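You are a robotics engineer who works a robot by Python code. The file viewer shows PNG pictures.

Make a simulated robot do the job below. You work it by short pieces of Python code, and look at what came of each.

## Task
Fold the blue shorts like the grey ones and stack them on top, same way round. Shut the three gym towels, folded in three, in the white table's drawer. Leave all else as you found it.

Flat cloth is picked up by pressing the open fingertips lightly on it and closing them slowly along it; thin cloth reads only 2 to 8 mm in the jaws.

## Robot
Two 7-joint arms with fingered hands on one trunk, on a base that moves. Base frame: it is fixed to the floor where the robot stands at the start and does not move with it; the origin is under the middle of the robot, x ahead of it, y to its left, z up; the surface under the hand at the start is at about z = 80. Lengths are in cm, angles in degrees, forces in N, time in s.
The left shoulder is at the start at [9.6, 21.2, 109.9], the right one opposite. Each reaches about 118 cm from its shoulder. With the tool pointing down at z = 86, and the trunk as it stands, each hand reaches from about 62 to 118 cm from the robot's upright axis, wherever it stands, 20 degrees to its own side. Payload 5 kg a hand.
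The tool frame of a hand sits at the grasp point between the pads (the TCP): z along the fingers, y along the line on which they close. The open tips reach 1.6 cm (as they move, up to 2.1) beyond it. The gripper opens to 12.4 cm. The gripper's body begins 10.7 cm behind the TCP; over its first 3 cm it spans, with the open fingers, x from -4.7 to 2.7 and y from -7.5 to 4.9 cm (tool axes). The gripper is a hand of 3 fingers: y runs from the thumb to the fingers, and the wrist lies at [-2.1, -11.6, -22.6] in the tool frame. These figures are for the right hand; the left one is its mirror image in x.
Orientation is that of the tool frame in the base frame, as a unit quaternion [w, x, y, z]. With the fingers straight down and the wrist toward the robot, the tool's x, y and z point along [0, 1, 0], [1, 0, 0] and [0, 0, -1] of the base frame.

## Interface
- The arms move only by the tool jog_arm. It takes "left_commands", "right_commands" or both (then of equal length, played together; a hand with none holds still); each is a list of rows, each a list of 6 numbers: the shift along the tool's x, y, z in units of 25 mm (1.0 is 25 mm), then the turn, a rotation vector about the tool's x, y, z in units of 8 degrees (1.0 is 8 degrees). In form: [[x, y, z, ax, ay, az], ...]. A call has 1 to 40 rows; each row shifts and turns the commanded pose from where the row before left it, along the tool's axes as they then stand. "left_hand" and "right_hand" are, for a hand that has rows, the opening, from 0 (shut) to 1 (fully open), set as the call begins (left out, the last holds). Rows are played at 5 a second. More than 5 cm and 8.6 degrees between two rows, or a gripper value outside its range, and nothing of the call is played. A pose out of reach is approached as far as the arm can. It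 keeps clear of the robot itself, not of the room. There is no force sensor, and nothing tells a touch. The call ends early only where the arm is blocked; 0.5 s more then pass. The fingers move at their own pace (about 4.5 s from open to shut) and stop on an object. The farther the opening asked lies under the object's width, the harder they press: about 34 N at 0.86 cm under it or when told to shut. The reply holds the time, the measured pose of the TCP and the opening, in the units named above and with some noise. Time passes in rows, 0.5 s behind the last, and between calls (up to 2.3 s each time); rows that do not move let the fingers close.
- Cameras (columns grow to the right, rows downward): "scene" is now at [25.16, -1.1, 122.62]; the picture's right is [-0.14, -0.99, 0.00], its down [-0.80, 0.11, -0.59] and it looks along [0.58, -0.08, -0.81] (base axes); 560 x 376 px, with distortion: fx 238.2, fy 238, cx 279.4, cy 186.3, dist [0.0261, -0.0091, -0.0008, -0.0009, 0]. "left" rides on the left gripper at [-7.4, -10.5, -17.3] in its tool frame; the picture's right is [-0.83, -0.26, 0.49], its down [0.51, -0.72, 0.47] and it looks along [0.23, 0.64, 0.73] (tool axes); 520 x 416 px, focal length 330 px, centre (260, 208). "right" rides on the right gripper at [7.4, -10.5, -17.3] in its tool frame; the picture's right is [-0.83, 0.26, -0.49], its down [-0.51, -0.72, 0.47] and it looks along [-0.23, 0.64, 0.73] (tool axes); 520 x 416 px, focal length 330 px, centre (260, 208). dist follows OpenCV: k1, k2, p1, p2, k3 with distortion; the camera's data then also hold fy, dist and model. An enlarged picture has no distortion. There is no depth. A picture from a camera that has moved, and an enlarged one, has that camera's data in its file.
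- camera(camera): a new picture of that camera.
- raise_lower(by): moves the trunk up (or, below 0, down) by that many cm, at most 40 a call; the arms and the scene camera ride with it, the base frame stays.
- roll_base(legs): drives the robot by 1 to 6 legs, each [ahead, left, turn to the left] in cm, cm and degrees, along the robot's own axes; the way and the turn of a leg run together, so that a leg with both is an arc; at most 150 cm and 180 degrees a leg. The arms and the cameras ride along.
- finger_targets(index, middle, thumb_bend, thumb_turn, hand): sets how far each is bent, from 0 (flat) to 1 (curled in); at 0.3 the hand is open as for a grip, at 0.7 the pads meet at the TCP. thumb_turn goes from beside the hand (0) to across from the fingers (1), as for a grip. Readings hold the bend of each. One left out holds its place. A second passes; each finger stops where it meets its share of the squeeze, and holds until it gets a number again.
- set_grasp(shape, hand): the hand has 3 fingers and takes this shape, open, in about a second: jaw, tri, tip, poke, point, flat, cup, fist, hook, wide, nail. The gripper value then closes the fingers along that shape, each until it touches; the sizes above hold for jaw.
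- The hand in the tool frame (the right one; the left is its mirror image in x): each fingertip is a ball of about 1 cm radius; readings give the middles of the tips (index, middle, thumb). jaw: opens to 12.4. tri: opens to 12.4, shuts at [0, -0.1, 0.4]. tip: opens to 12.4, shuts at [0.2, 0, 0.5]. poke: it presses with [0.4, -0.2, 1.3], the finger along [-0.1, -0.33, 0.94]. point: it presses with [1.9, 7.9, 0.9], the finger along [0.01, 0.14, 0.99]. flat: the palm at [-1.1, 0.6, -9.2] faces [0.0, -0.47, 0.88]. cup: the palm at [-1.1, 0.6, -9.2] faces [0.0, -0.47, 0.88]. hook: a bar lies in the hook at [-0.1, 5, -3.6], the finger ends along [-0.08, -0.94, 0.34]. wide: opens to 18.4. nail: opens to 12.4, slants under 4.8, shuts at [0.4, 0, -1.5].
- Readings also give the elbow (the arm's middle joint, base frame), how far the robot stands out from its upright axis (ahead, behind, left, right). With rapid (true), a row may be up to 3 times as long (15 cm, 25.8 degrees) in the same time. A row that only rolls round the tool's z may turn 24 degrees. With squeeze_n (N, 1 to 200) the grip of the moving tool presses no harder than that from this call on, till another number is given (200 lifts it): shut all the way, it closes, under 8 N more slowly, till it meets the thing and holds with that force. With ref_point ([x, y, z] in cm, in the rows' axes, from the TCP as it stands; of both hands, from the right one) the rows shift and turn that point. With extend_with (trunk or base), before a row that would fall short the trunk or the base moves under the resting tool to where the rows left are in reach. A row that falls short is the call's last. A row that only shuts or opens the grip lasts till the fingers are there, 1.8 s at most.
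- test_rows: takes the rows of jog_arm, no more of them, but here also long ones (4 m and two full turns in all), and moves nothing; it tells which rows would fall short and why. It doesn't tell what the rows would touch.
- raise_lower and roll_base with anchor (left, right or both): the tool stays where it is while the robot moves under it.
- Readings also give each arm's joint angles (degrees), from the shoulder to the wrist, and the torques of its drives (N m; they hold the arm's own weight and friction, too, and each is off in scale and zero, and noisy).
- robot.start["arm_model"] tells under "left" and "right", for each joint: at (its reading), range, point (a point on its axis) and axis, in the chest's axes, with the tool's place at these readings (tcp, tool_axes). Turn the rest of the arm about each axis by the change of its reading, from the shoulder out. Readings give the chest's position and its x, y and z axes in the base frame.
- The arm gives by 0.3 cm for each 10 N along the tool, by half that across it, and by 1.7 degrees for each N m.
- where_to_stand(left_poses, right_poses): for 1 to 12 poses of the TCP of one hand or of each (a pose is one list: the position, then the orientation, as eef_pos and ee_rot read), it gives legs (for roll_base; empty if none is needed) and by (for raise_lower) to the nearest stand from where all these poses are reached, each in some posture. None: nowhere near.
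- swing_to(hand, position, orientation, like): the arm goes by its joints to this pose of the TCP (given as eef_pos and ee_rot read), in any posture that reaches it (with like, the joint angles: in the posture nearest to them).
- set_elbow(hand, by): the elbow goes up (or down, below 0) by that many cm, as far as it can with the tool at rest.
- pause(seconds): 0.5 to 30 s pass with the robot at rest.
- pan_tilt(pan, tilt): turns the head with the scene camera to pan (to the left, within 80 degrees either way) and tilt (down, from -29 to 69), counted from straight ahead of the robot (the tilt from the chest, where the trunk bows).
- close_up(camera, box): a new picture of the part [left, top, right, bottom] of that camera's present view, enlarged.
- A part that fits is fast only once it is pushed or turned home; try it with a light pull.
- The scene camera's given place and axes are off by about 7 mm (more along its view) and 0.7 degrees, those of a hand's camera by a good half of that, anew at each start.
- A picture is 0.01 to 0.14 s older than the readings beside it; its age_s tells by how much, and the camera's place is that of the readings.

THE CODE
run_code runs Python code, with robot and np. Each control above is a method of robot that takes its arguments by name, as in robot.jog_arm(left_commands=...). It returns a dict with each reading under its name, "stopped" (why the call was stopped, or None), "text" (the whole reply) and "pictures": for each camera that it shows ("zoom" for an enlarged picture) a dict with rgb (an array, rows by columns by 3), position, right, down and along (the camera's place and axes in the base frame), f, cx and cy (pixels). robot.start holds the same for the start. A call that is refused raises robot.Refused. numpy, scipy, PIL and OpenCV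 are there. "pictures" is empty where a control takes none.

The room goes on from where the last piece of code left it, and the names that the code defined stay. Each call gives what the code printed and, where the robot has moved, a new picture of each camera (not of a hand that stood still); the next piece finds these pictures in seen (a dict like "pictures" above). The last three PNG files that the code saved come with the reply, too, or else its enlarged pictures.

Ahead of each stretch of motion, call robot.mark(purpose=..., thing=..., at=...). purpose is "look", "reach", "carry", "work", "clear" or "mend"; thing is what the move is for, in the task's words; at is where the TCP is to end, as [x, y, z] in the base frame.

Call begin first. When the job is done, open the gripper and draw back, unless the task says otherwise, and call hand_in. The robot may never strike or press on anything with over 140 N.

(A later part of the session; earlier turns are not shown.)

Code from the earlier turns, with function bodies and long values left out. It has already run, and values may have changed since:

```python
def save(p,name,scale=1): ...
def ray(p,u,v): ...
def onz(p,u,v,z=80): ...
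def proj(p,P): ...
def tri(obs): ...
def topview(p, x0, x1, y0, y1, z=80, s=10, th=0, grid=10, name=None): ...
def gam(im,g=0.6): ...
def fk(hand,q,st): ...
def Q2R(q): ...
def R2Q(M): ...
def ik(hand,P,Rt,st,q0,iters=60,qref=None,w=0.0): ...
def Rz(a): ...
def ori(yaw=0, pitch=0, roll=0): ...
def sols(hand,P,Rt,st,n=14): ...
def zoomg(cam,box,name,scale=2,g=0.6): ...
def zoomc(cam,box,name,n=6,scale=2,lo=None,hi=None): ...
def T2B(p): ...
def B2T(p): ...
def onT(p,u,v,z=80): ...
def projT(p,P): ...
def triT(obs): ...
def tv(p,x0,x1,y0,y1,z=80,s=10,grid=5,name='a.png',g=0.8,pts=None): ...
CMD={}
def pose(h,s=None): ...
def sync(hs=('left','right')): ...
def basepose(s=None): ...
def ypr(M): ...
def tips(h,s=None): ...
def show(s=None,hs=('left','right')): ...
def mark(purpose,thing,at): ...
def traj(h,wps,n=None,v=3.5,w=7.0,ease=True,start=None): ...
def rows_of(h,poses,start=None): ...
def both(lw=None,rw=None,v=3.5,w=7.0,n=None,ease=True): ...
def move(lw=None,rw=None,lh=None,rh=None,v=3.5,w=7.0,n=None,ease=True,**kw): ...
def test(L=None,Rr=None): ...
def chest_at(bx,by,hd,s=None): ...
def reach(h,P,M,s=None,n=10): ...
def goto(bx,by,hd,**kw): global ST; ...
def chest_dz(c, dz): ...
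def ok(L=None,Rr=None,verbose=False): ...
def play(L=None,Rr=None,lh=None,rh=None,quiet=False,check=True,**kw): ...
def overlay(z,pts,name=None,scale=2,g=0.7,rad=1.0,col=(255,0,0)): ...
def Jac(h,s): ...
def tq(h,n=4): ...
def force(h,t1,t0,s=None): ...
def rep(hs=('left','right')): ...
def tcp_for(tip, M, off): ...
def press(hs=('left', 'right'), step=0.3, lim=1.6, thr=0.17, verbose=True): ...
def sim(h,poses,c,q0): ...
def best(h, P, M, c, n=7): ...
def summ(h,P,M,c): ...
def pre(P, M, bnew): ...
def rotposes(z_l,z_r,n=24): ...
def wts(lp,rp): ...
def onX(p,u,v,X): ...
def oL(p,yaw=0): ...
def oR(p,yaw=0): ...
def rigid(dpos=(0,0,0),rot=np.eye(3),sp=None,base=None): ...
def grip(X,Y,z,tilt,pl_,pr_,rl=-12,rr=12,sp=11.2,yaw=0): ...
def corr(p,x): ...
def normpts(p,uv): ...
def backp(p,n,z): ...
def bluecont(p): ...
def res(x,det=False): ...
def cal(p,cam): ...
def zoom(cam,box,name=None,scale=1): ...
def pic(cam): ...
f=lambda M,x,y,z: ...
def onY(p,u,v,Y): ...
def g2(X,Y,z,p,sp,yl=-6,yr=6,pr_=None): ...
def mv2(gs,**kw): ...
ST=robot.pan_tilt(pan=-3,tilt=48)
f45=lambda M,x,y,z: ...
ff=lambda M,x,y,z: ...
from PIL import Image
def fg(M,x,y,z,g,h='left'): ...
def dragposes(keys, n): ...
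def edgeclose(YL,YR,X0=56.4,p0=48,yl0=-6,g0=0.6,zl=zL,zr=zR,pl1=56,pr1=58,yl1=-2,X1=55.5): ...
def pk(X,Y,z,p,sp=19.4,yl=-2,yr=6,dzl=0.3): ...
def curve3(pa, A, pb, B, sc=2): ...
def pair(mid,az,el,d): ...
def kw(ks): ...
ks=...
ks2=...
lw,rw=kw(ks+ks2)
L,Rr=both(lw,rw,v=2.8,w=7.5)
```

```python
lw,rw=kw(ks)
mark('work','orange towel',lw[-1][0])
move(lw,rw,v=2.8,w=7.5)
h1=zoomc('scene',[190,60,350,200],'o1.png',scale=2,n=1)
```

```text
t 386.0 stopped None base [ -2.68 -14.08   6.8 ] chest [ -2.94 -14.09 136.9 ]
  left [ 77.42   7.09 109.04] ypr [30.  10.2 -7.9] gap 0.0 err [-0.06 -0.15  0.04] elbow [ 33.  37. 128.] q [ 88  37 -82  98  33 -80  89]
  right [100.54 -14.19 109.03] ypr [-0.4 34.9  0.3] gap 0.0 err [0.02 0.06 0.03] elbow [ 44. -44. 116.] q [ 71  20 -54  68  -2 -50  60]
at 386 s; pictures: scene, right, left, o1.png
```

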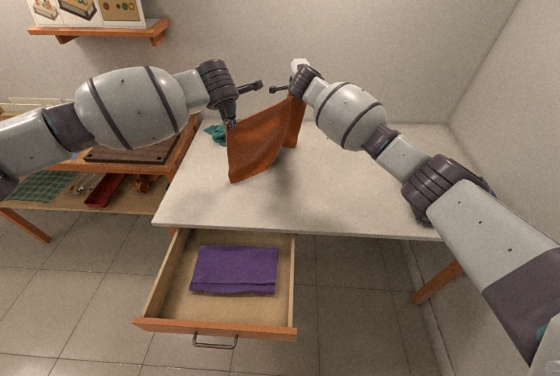

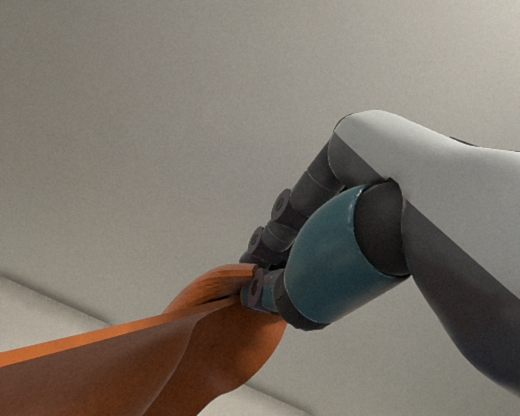

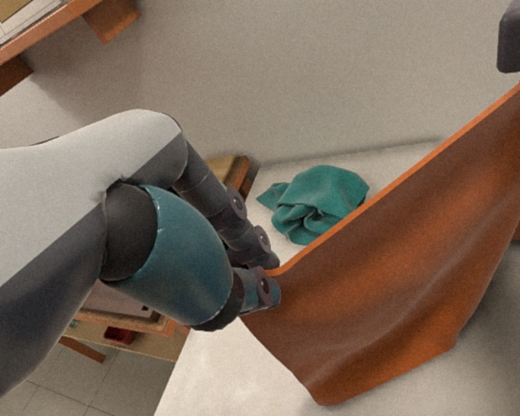

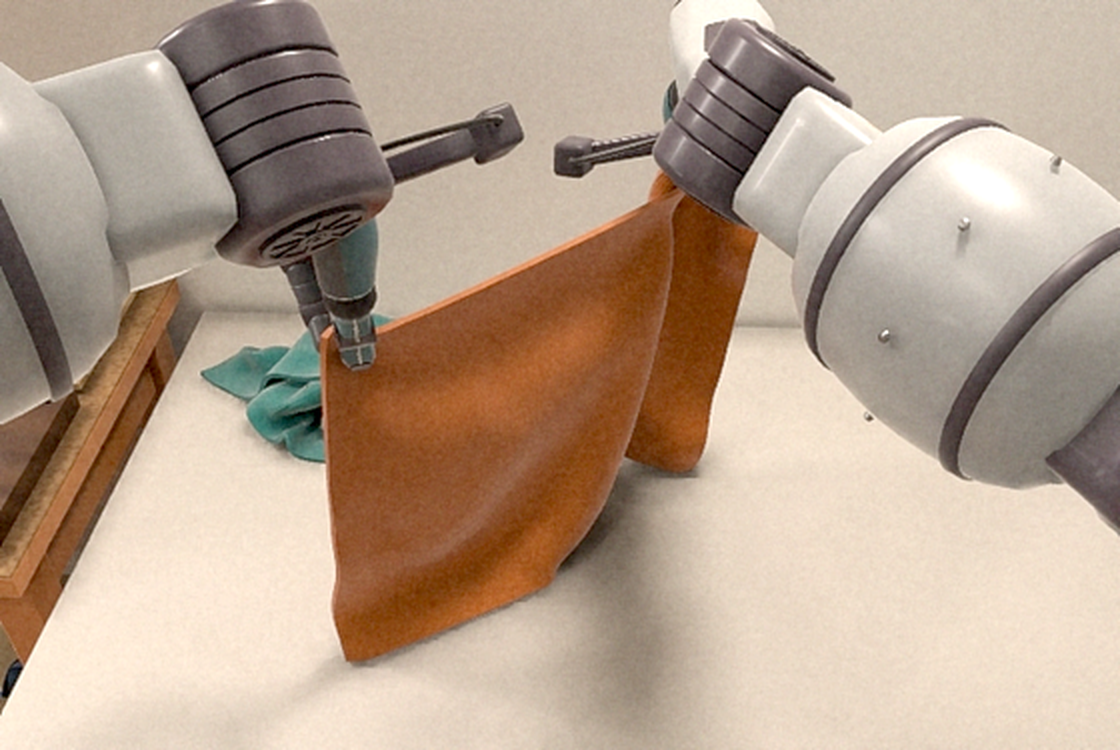

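```python
pl=pic('left')
print(triT([(h1,350/2,661/2),(pl,324,406)]),triT([(h1,548/2,585/2),(pl,452,349)]))
print(onT(h1,690/2,472/2,80.5).round(1))
h2=zoomc('left',[240,250,500,416],'o2.png',scale=2,n=2)
```

```text
(array([76.32, 11.28, 80.31]), array([0.17, 0.17])) (array([85.09, -3.04, 80.7 ]), array([0.07, 0.07]))
[100.3 -14.4  80.5]
at 387 s; pictures: o2.png
```

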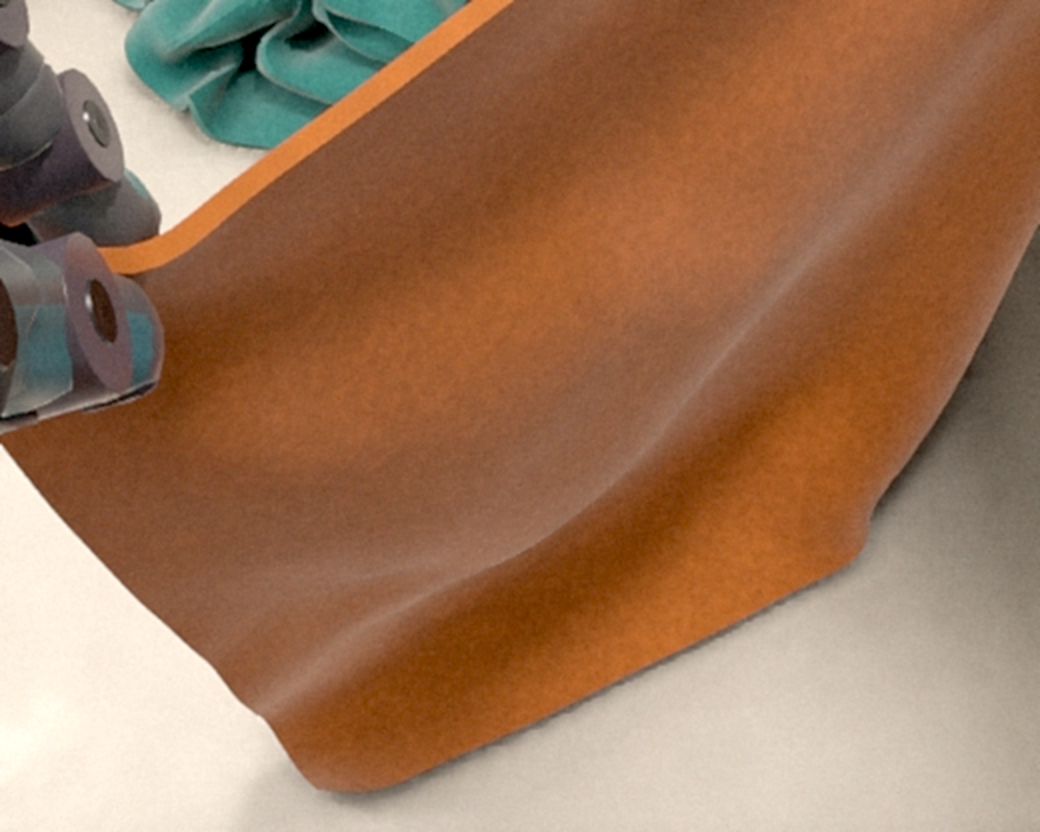

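```python
ks2=[((85,-8.2,109.3),-42,0,31.3,ori(32,10,-8),ori(4,34,0)),((79.8,-14.6,98),-41,0,31.3,ori(35,13,-8),ori(12,30,0)),((75,-20.5,88),-40,0,31.3,ori(36,18,-8),ori(20,24,0)),((72.6,-23.4,83.6),-40,0,31.3,ori(36,20,-8),ori(24,20,0))]
lw,rw=kw(ks2)
mark('work','orange towel',lw[-1][0])
move(lw,rw,v=2.4,w=6)
h1=zoomc('scene',[200,120,400,254],'o1.png',scale=2,n=2)
```

```text
t 391.6 stopped None base [ -2.68 -14.08   6.8 ] chest [ -2.93 -14.09 136.89]
  left [ 60.52 -13.34  83.54] ypr [35.9 19.9 -8.1] gap 0.0 err [-0.1   0.   -0.06] elbow [ 34.  22. 111.] q [  69   17 -100  100    3 -101  121]
  right [ 84.66 -33.45  83.65] ypr [24.1 20.3  0.1] gap 0.0 err [0.07 0.01 0.05] elbow [ 33. -65. 116.] q [ 62  48 -74  77  34 -18  39]
at 392 s; pictures: scene, right, left, o1.png
```

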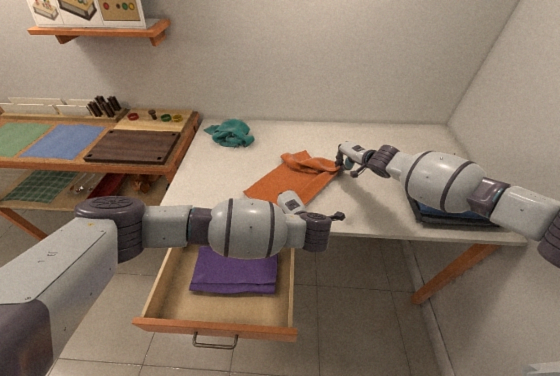

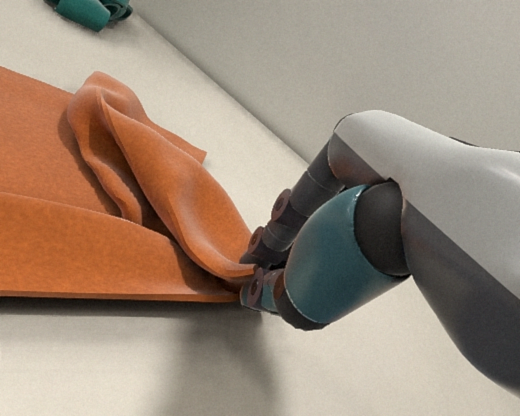

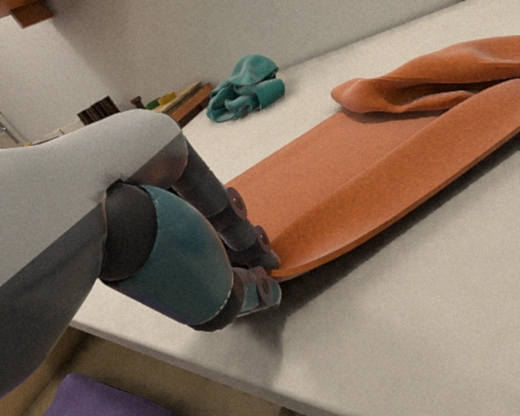

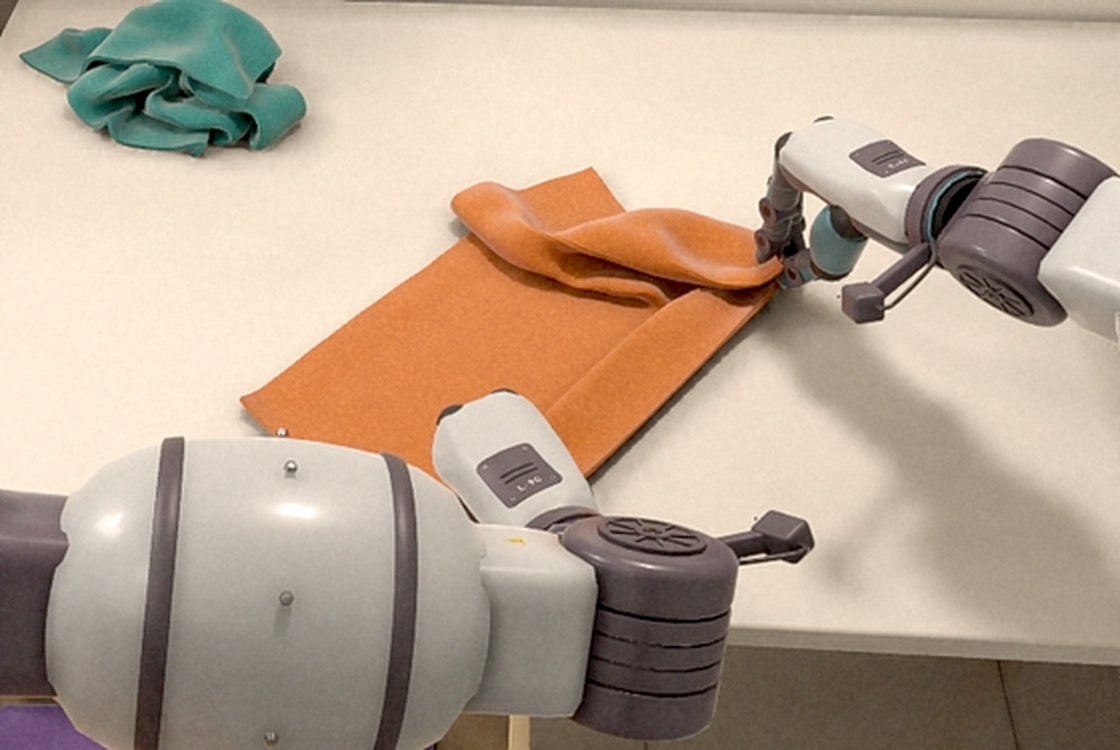

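```python
print('C',onT(h1,240/2,398/2,80.4).round(1),'D',onT(h1,592/2,168/2,80.4).round(1),onT(h1,590/2,478/2,82.5).round(1))
Pl,Ml=CMD['left'];Pr,Mr=CMD['right'];d=np.array([-0.64,-0.77,0])
lw=[(Pl+1.2*d+[0,0,-0.3],None),(Pl+4.5*d+[0,0,0.3],ori(34,14,-6)),(Pl+5*d+[0,0,5],ori(24,10,-4))]
rw=[(Pr+1.2*d+[0,0,0.2],None),(Pr+5*d+[0,0,1],None),(Pr+6*d+[0,0,7],ori(15,14,0))]
L,Rr=both(lw,rw,v=1.8)
mark('clear','orange towel',lw[-1][0])
play([CMD['left']]*4+L,[CMD['right']]*4+Rr,lh=0.29,rh=0.29,quiet=True)
lw=[((62,-5,92),ori(-10,4,0)),((73.5,5.5,87),ori(-44,2,0))]
rw=[((72,-30,93),ori(-10,6,0)),((61,-15.5,87),ori(-32,2,0))]
L,Rr=both(lw,rw,v=3.0,w=7.5)
for h,s in (('left',L),('right',Rr)):
    o=sim(h,s,ST,ST[h+'_joint angles']);print(o[-1][0].round(),o[-1][2][3:].round(),max(x[1] for x in o))
print(min(np.linalg.norm((a[0]+a[1]@[-7.4,-10.5,-17.3])-(b[0]+b[1]@[7.4,-10.5,-17.3])) for a,b in zip(L,Rr)))
mark('reach','orange towel',lw[-1][0])
play(L,Rr)
```

```text
C [72.3  5.9 80.4] D [ 99.4 -19.7  80.4] [ 64.6 -18.9  82.5]
[  93.   36. -113.   80.   98.  -23.  -12.] [[ 33.  37. 130.]
 [ 45.  32. 123.]
 [ 66.  16. 109.]
 [ 69.  13. 105.]] 0.021373441841822615
[  55.   31.  -69.  108.   14. -105.  100.] [[ 35. -53. 107.]
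 [ 41. -40. 106.]
 [ 49. -11. 109.]
 [ 52. -13. 105.]] 0.008435599242635176
10.839863176058197
t 398.4 stopped None base [ -2.68 -14.08   6.8 ] chest [ -3.01 -14.16 136.92]
  left [73.32  5.45 87.01] ypr [-43.9   2.1   0.1] gap 3.75 err [-0.18 -0.05  0.01] elbow [ 33.  37. 130.] q [  93   36 -113   80   97  -23  -12]
  right [ 60.99 -15.52  86.93] ypr [-31.9   1.9   0.1] gap 3.71 err [-0.01 -0.02 -0.07] elbow [ 35. -53. 107.] q [  55   31  -69  108   14 -104   99]
at 398 s; pictures: scene, right, left
```

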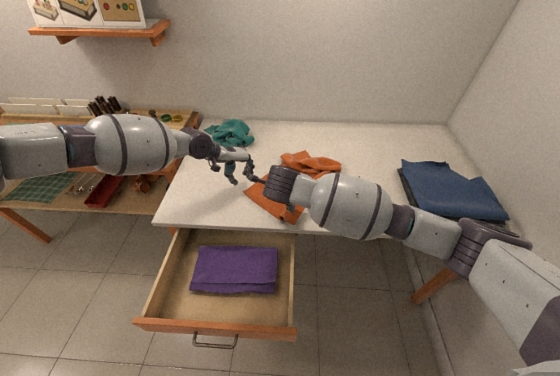

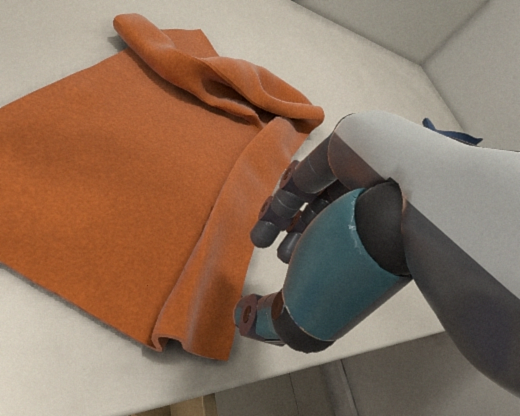

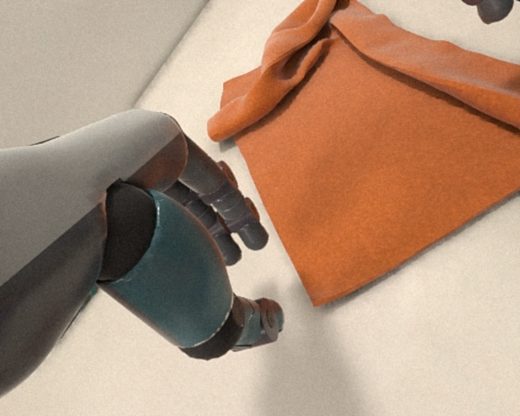

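```python
pl=pic('left');pr=pic('right');ps=pic('scene')
a=tv([pl],60,84,-10,14,z=80.4,s=21,grid=2,name=None,pts=[t[:2] for t in tips('left')])
b=tv([pr],52,76,-25,-1,z=80.6,s=21,grid=2,name=None,pts=[t[:2] for t in tips('right')])
Image.fromarray(np.hstack([a,b])).save('a.png')
h2=zoomc('right',[120,250,260,380],'o2.png',scale=2,n=2)
print(onT(pl,313,306,80.4).round(1),onT(pl,519,189,80.4).round(1),onT(pl,250,175,80.4).round(1))
print(onT(pr,228,359,80.4).round(1),onT(pr,160,350,80.4).round(1),onT(pr,0,262,80.4).round(1),onT(pr,262,240,80.4).round(1))
```

```text
[72.3  5.  80.4] [61.8 -7.  80.4] [85.2 -5.5 80.4]
[ 57.2 -15.3  80.4] [ 58.6 -10.4  80.4] [65.3 -1.2 80.4] [ 66.9 -21.1  80.4]
at 398 s; pictures: a.png, o2.png
```

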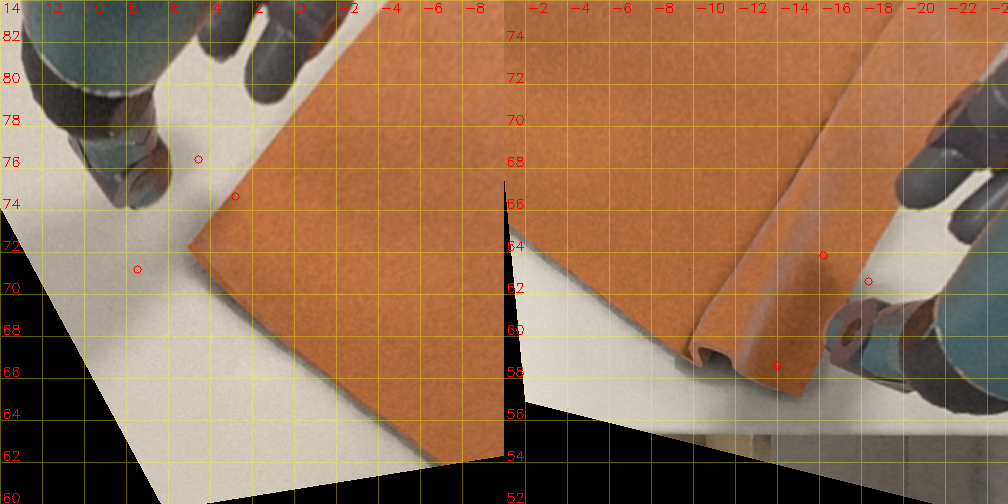

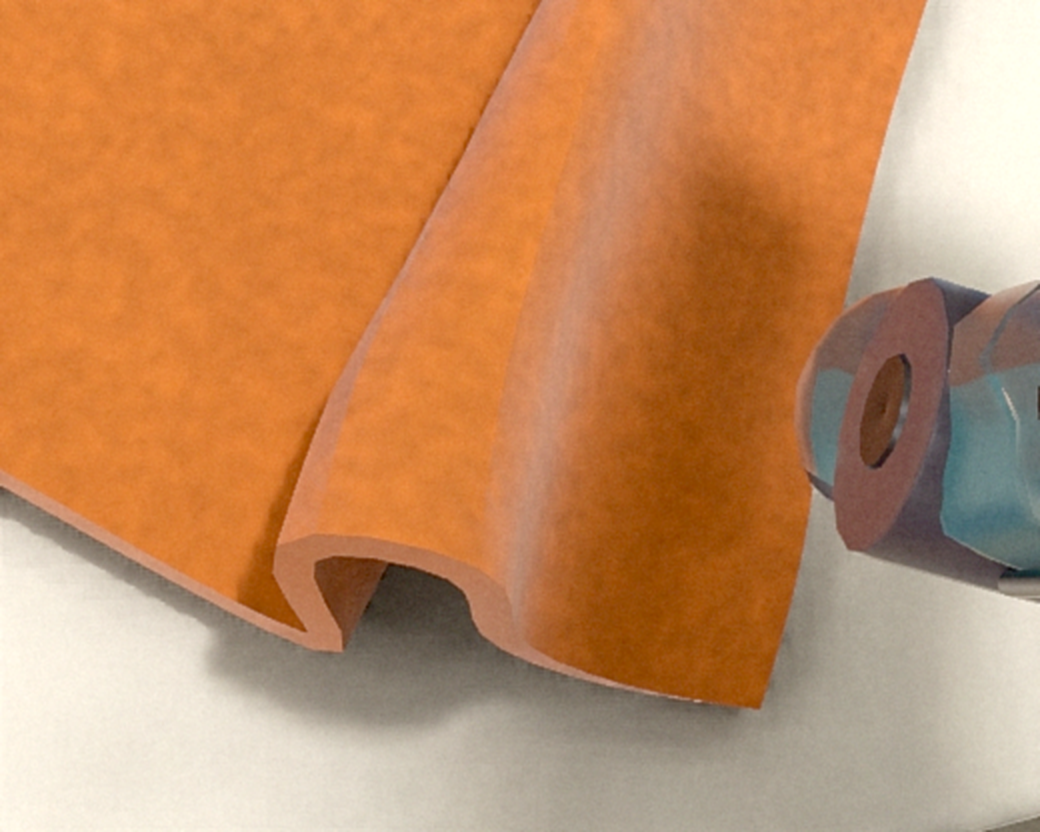

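```python
lw=[((73.3,1.0,84.5),ori(-43,1.8,0)),((73.3,0.3,82.6),ori(-43,1.8,0))]
rw=[((61.6,-15.4,84.5),ori(-31,1.8,0)),((61.7,-15.4,82.2),ori(-31,1.8,0))]
mark('reach','orange towel',(73.3,0.3,81.7))
move(lw,rw,v=1.8)
t0={h:np.array(ST[h+'_joint torques']) for h in ('left','right')}
d=press(step=0.3,lim=1.5,thr=0.15)
print(d);print(tips('left'),tips('right'));show()
```

```text
t 400.0 stopped None base [ -2.68 -14.08   6.8 ] chest [ -2.95 -14.1  136.87]
  left [73.2   0.35 82.57] ypr [-43.4   1.8   0.4] gap 3.76 err [-0.1   0.05 -0.03] elbow [ 36.  33. 128.] q [  92   30 -117   78   88  -19    0]
  right [ 61.74 -15.4   82.18] ypr [-31.1   1.9  -0. ] gap 3.71 err [ 0.04  0.   -0.02] elbow [ 34. -52. 106.] q [ 54  30 -71 103  12 -99 100]
left cmd z 82.3 lag -0.01 F [-0.   0.7  1.4]
right cmd z 81.9 lag 0.03 F [-0.6 -1.   0.8]
left cmd z 82.0 lag 0.22 F [1.3 0.1 4. ]
right cmd z 81.6 lag 0.04 F [-0.5 -0.3  3.3]
right cmd z 81.3 lag 0.24 F [ 0.4 -0.2  5.6]
{'left': True, 'right': True}
[[74.5  -2.31 81.81]
 [76.26 -0.56 81.75]
 [71.09  2.36 81.67]] [[ 64.58 -15.99  81.11]
 [ 63.34 -18.17  81.12]
 [ 59.16 -13.89  81.01]]
t 402.1 stopped None base [ -2.68 -14.08   6.8 ] chest [ -3.03 -14.11 136.88]
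  left [73.17  0.32 82.19] ypr [-43.4   1.6   0.4] gap 3.62 err [-0.13  0.02  0.19] elbow [ 36.  33. 128.] q [  91   30 -117   77   88  -19    0]
  right [ 61.71 -15.36  81.54] ypr [-31.1   2.    0.1] gap 3.54 err [0.01 0.04 0.24] elbow [ 34. -52. 106.] q [ 53  30 -72 102  11 -98 100]
at 402 s; pictures: scene, right, left
```

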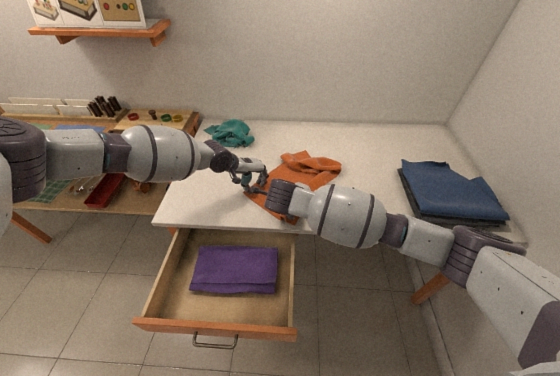

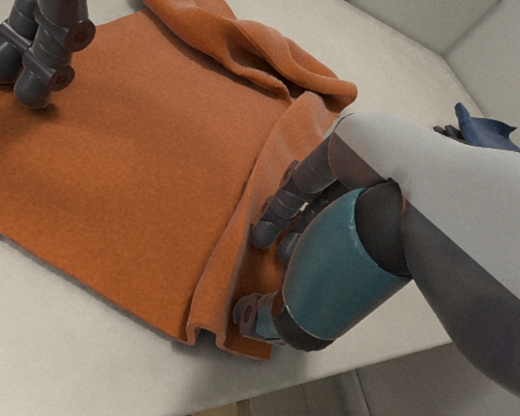

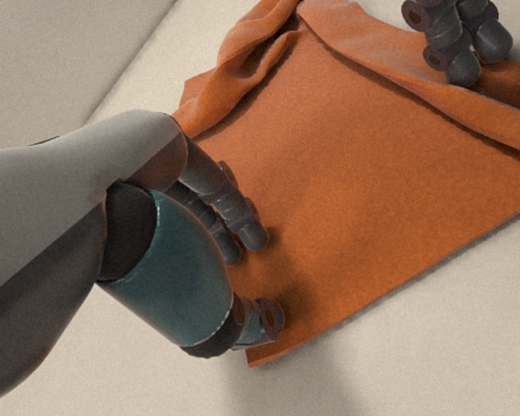

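```python
e=np.array([0.62,0.785,0])
mark('work','orange towel',CMD['left'][0]+4*e)
move([(CMD['left'][0]+4.0*e-[0,0,0.05],None)],None,n=4,quiet=True)
p1=pic('right');Image.fromarray(p1['rgb']).save('o1.png')
mark('reach','orange towel',CMD['left'][0])
play([CMD['left']]*7,[CMD['right']]*7,lh=0.0,rh=0.0)
print(tips('left'),tips('right'))
```

```text
t 405.2 stopped None base [ -2.68 -14.08   6.8 ] chest [ -3.06 -14.12 136.87]
  left [75.69  3.4  82.23] ypr [-43.4   1.9   0.3] gap 0.0 err [-0.09 -0.04  0.28] elbow [ 35.  33. 126.] q [  88   31 -111   72   98  -22  -15]
  right [ 61.66 -15.38  81.53] ypr [-31.    1.9   0.1] gap 0.0 err [-0.04  0.02  0.23] elbow [ 34. -52. 106.] q [ 53  30 -71 102  11 -99 100]
[[75.48  2.36 81.72]
 [77.18  4.09 81.81]
 [74.54  4.56 81.73]] [[ 62.84 -14.96  80.9 ]
 [ 61.34 -17.02  81.06]
 [ 60.58 -14.73  81.04]]
at 405 s; pictures: scene, right, left, o1.png
```

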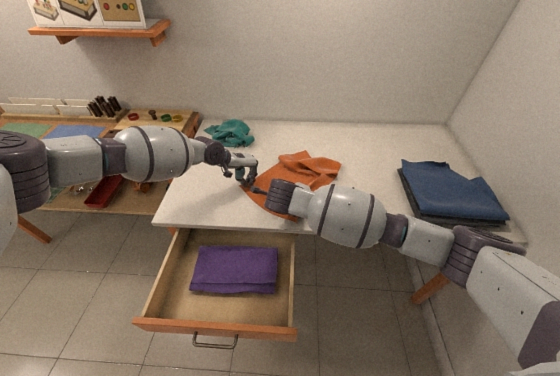

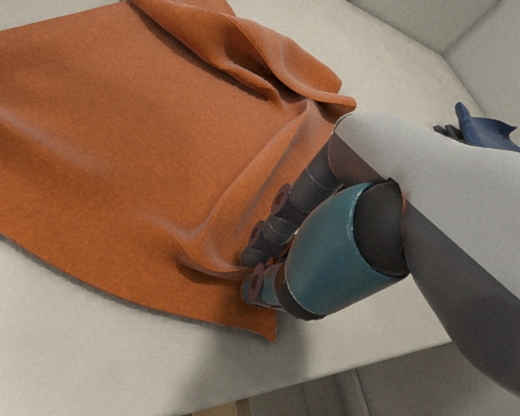

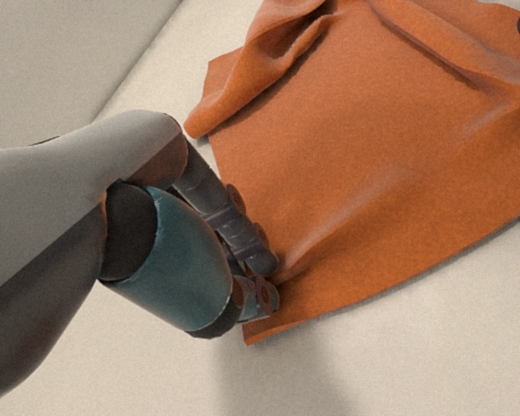

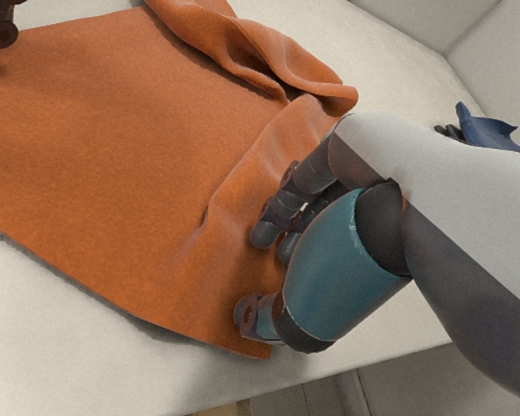

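```python
for b in [(-2.7,-14,6.8),(-1,-17,-6)]:
    c=chest_at(*b);print(b)
    for X,z,p in [(94,127,35),(54,93,10),(91,81.7,2),(94,81.7,2)]:
        gl,gr=g2(X,-30,z,p,24)
        print('  ',(X,z,p),summ('left',np.array(gl[0]),gl[1],c),summ('right',np.array(gr[0]),gr[1],c))
```

```text
(-2.7, -14, 6.8)
   (94, 127, 35) [ 39.   3. 115.]..[ 41.  10. 119.] q[ 73  -2 -38  73   3 -60  31] [ 39. -49. 110.]..[ 36. -61. 117.] q[ 61  37 -19  87  29 -56  17]
   (54, 93, 10) [ 9.  9. 90.]..[19. 22. 97.] q[ 32  12 -49 119  -5 -87  40] [  1. -59.  95.]..[ 13. -80. 124.] q[  1  56  -8 130  22 -61  43]
   (91, 81.7, 2) [ 38.  -2. 114.]..[ 38.  -0. 115.] q[ 69 -12 -41  25  14 -44  22] [ 35. -47. 104.]..[ 36. -53. 108.] q[ 53  28 -30  55  35 -50   7]
   (94, 81.7, 2) none [ 38. -45. 107.]..[ 38. -50. 110.] q[ 59  25 -30  46  37 -47   3]
(-1, -17, -6)
   (94, 127, 35) [ 43.   2. 110.]..[ 45.  12. 115.] q[ 67  14 -30  88   4 -67  31] [ 37. -50. 111.]..[ 36. -60. 116.] q[ 68  21 -28  82  26 -56  16]
   (54, 93, 10) [11. 11. 90.]..[24. 25. 99.] q[ 24  23 -39 128  -5 -89  45] [  1. -58.  93.]..[  7. -76. 109.] q[ 19  42 -25 127  20 -69  33]
   (91, 81.7, 2) [ 37.   1. 103.]..[ 40.   6. 106.] q[ 56   8 -35  55  13 -57  28] [ 35. -47. 106.]..[ 35. -52. 109.] q[ 61  13 -37  47  32 -49   5]
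   (94, 81.7, 2) [ 40.  -0. 107.]..[ 42.   4. 109.] q[ 61   6 -35  46  14 -52  25] [ 38. -45. 111.]..[ 39. -48. 112.] q[ 66   9 -37  34  35 -44   0]
at 405 s; pictures: none, as the robot has not moved
```

```python
BW=(-1,-17,-6)
gl,gr=g2(91,-30,132,32,23.8)
Pl,Ml=pre(gl[0],gl[1],BW);Pr,Mr=pre(gr[0],gr[1],BW);print(Pl,Pr)
def pr2(mid,az,d,p,yaw=None):
    a,b=pair(mid,az,0,d);yaw=az+90 if yaw is None else yaw
    return (a+[0,0,.25],ori(yaw-6,p,0)),(b-[0,0,.25],ori(yaw+6,p,0))
gs=[pr2((70,-7,90),-124,23.5,4),pr2((77,-10,106),-106,23.7,14),pr2((84,-9.5,122),-88,23.8,25),((Pl,Ml),(Pr,Mr))]
L,Rr=both([a for a,b in gs],[b for a,b in gs],v=3.5)
for h,s in (('left',L),('right',Rr)):
    o=sim(h,s,ST,ST[h+'_joint angles']);print(o[-1][0].round(),o[-1][2][3:].round(),max(x[1] for x in o))
mark('carry','orange towel',gl[0])
play(L,Rr)
if not ST['stopped']: goto(*BW)
```

```text
[ 87.28   5.23 132.25] [ 92.55 -17.98 131.75]
[113.  34. -97.  91.  35. -58.  77.] [[ 34.  36. 145.]
 [ 46.  27. 145.]
 [ 65.   5. 145.]
 [ 71.   5. 143.]] 0.023857423157686214
[ 88.  38. -61.  86.  40. -52.  39.] [[ 44. -57. 130.]
 [ 55. -49. 134.]
 [ 73. -27. 145.]
 [ 77. -25. 143.]] 0.021680830672130252
t 410.1 stopped None base [ -2.68 -14.08   6.8 ] chest [ -2.95 -14.09 136.86]
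  left [ 87.13   5.04 132.21] ypr [ 6.3 32.1  0.4] gap 0.0 err [-0.15 -0.18 -0.04] elbow [ 34.  36. 145.] q [112  34 -96  92  34 -59  76]
  right [ 92.54 -18.05 131.76] ypr [19.  31.9 -0.3] gap 0.0 err [-0.01 -0.07  0.01] elbow [ 44. -57. 130.] q [ 88  38 -60  86  40 -52  38]
t 412.0 stopped None base [ -1.2  -16.55  -6.1 ] chest [ -1.26 -16.89 136.89]
  left [ 90.84 -18.58 132.28] ypr [-6.6 32.2  0.3] gap 0.0 err [0. 0. 0.] elbow [ 46.  24. 144.] q [112  34 -96  92  34 -59  76]
  right [ 90.88 -42.31 131.79] ypr [ 5.8 32.1  0.1] gap 0.0 err [0. 0. 0.] elbow [ 34. -69. 130.] q [ 88  38 -60  86  40 -52  38]
at 412 s; pictures: scene, right, left
```

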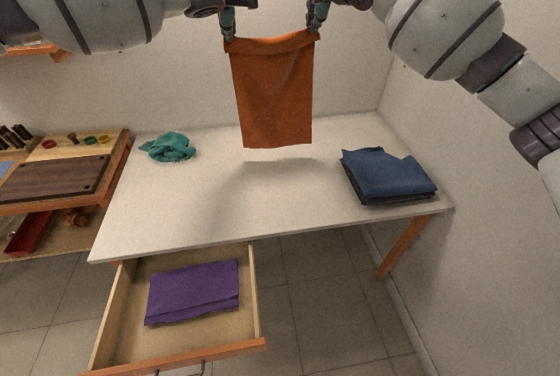

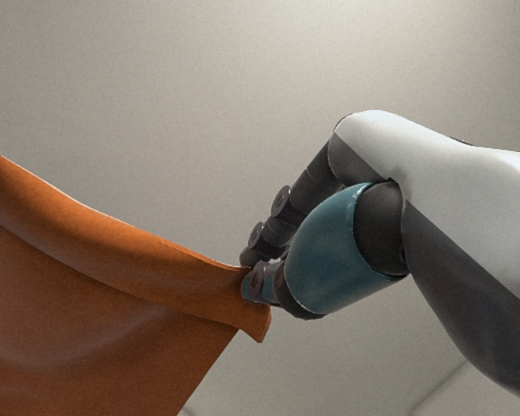

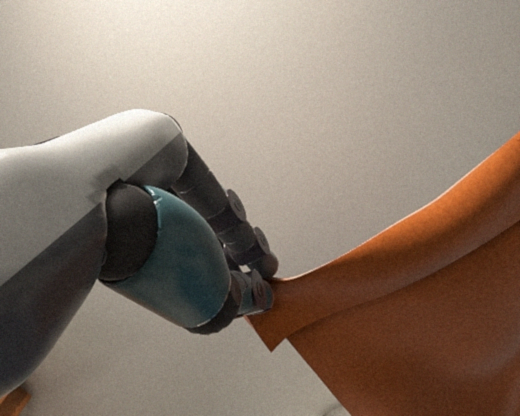

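```python
h1=zoomc('scene',[205,20,345,170],'o1.png',scale=2,n=1)
ps=pic('scene')
Image.fromarray(ps['rgb'][10:180,190:360]).resize((680,680),Image.LANCZOS).save('o2.png')
print([onX(ps,u,v,91).round(1) for u,v in [(243,148),(313,145)]])
Yc=-30.4
gs=[g2(93,Yc,128,34,23.8),g2(87,Yc,121,30,23.8),g2(70,Yc,105,20,23.8),g2(54,Yc,93,10,23.8)]
L,Rr=both([a for a,b in gs],[b for a,b in gs],v=3.0)
for h,s in (('left',L),('right',Rr)):
    o=sim(h,s,ST,ST[h+'_joint angles']);print(np.array([x[0].round() for x in o[::5]]),o[-1][0].round(),o[-1][2][3:].round(),max(x[1] for x in o))
```

```text
[array([ 91. , -16.8,  90.7]), array([ 91. , -46.8,  87.9])]
[[ 112.   34.  -96.   91.   33.  -58.   77.]
 [ 106.   36.  -98.   98.   26.  -61.   84.]
 [ 100.   40. -101.  111.   23.  -69.   91.]
 [  93.   41. -105.  122.   19.  -77.   98.]
 [  87.   40. -109.  128.   16.  -83.  103.]] [  86.   39. -109.  128.   16.  -83.  103.] [[ 43.  28. 126.]
 [ 44.  14. 121.]
 [ 39. -15. 113.]
 [ 43. -15. 110.]] 0.01558739394389071
[[ 87.  38. -60.  86.  39. -51.  38.]
 [ 79.  41. -61.  93.  33. -50.  44.]
 [ 70.  50. -62. 108.  29. -54.  51.]
 [ 60.  57. -64. 119.  24. -57.  58.]
 [ 52.  62. -67. 127.  19. -58.  63.]] [ 51.  62. -67. 127.  19. -58.  63.] [[ 12. -80. 118.]
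 [ 22. -71. 115.]
 [ 39. -46. 113.]
 [ 43. -46. 109.]] 0.015485128758164362
at 415 s; pictures: o1.png, o2.png
```

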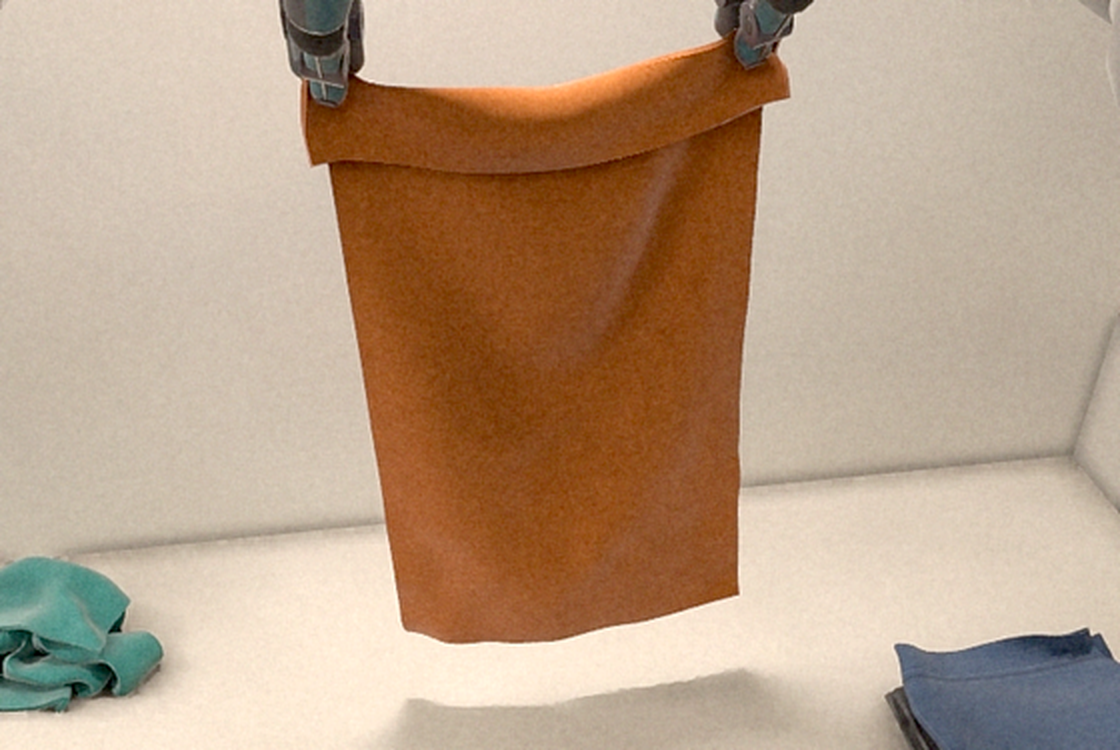

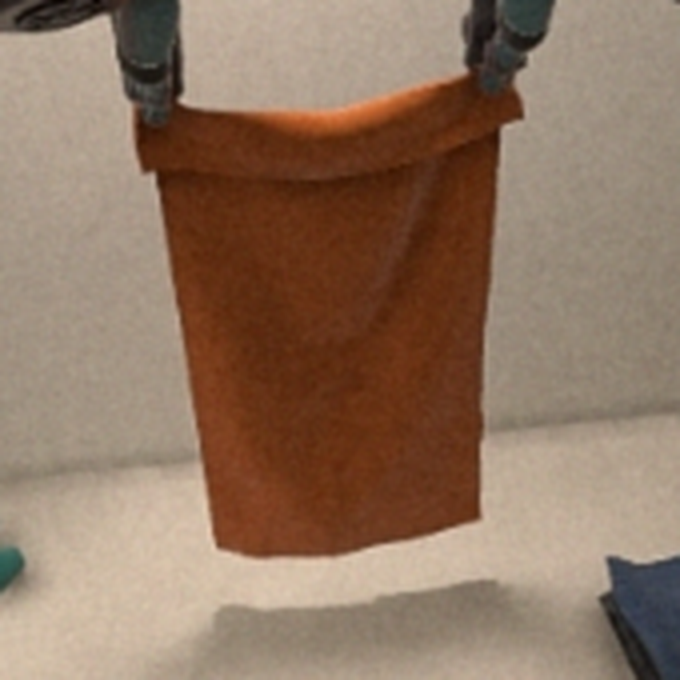

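```python
mark('work','orange towel',(54,Yc+12.3,93))
ST=robot.set_elbow(hand='left',by=-24);ST=robot.set_elbow(hand='right',by=-11);show()
sp=24.6
gs=[g2(93.5,Yc,129,34,24.4),g2(92.5,Yc,124.5,33,sp),g2(86.5,Yc,118,29,sp),g2(70,Yc,103,20,sp),g2(56,Yc,93,10,sp)]
mv2(gs,v=2.8)
h1=zoomc('scene',[190,120,370,250],'o1.png',scale=2,n=2)
```

```text
t 419.1 stopped None base [ -1.19 -16.54  -6.1 ] chest [ -1.18 -16.94 136.85]
  left [ 90.88 -18.57 132.33] ypr [-6.6 32.2  0.3] gap 0.0 err [0.04 0.01 0.05] elbow [ 47.  15. 120.] q [ 76  21 -41  92  14 -75  39]
  right [ 90.96 -42.31 131.82] ypr [ 5.9 32.1  0.1] gap 0.0 err [0.07 0.01 0.03] elbow [ 37. -62. 119.] q [ 73  26 -32  86  31 -63  20]
t 424.4 stopped None base [ -1.2  -16.54  -6.1 ] chest [ -1.23 -16.94 136.88]
  left [ 56.03 -18.09  93.33] ypr [-5.8  9.9  0.2] gap 0.0 err [0.03 0.01 0.08] elbow [25. 24. 99.] q [ 35  31 -50 126   1 -89  57]
  right [ 56.04 -42.72  92.79] ypr [ 5.8 10.3  0.1] gap 0.0 err [ 0.04 -0.02  0.04] elbow [  6. -72. 104.] q [ 25  46 -31 124  22 -66  37]
at 425 s; pictures: scene, right, left, o1.png
```

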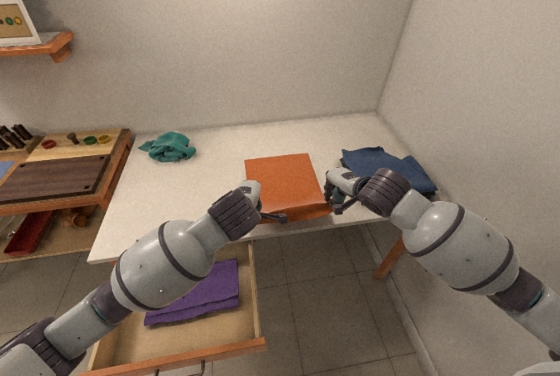

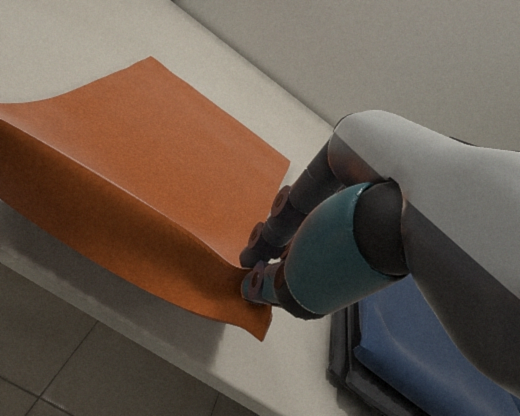

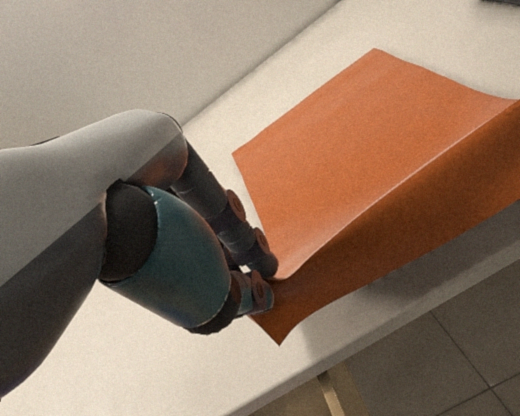

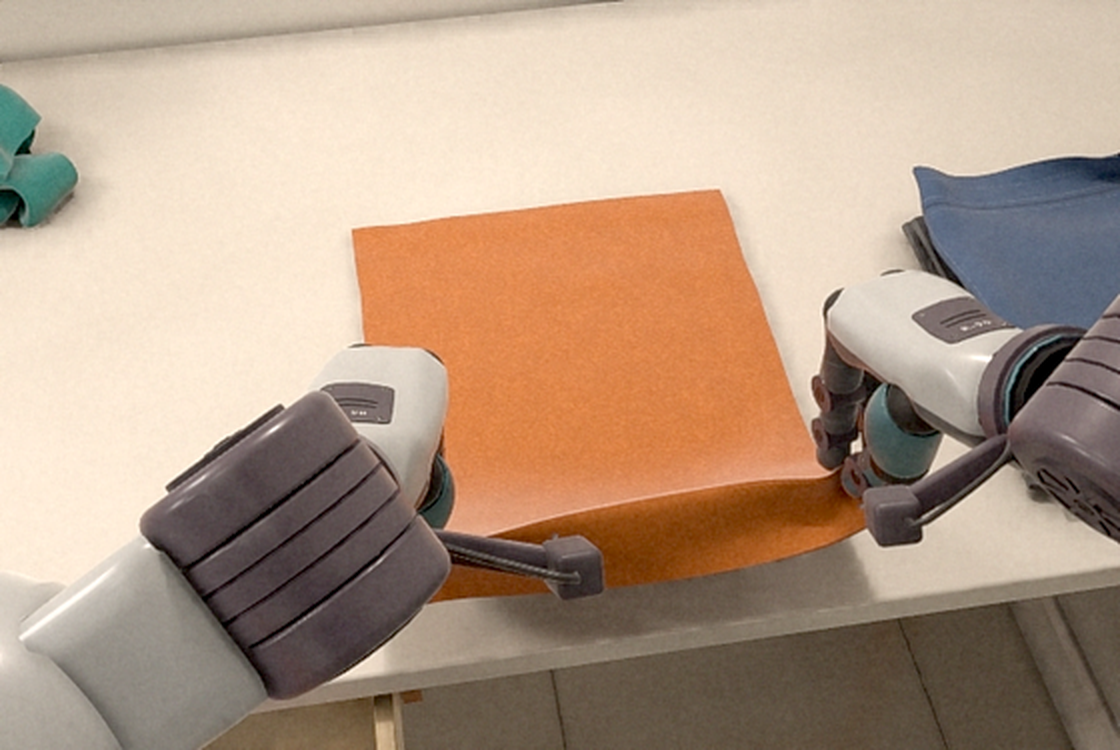

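```python
pl=pic('left');pr=pic('right')
print('far L',onT(h1,353/2,229/2,80.4).round(1),onT(pl,232,153,80.4).round(1),onT(pr,152,56,80.4).round(1))
print('far R',onT(h1,719/2,190/2,80.4).round(1),onT(pl,375,48,80.4).round(1),onT(pr,290,161,80.4).round(1))
print('sides',onT(pl,245,195,80.4).round(1),onT(h1,775/2,360/2,80.4).round(1))
```

```text
far L [ 95.5 -16.4  80.4] [ 95.9 -16.1  80.4] [ 95.4 -15.8  80.4]
far R [ 94.9 -46.   80.4] [ 95.3 -45.9  80.4] [ 94.5 -45.3  80.4]
sides [ 82.6 -15.5  80.4] [ 75.8 -45.2  80.4]
at 425 s; pictures: none, as the robot has not moved
```

```python
gs=[g2(61,Yc-0.2,93,8,sp),g2(67,Yc-0.4,90.3,5,sp),g2(71.5,Yc-0.5,86,3,sp),g2(73,Yc-0.5,83.6,2,sp)]
mark('work','orange towel',gs[-1][0][0])
mv2(gs,v=2.0)
h1=zoomc('scene',[190,120,370,250],'o1.png',scale=2,n=2)
pl=pic('left');pr=pic('right')
a=tv([pl],56,86,-32,-8,z=81.3,s=18,grid=2,name=None,pts=[t[:2] for t in tips('left')])
b=tv([pr],56,86,-54,-30,z=81.3,s=18,grid=2,name=None,pts=[t[:2] for t in tips('right')])
Image.fromarray(np.hstack([a,b])).save('a.png')
```

```text
t 427.4 stopped None base [ -1.2  -16.54  -6.1 ] chest [ -1.23 -16.93 136.87]
  left [ 72.94 -18.6   83.92] ypr [-5.8  2.  -0.1] gap 0.0 err [-0.06 -0.    0.07] elbow [ 32.  18. 101.] q [ 45  24 -48  94  13 -73  48]
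  right [ 73.01 -43.21  83.42] ypr [6.2 2.2 0.2] gap 0.0 err [ 0.01 -0.01  0.07] elbow [ 20. -64. 102.] q [ 42  31 -38  90  29 -61  22]
at 427 s; pictures: scene, right, left, o1.png, a.png
```

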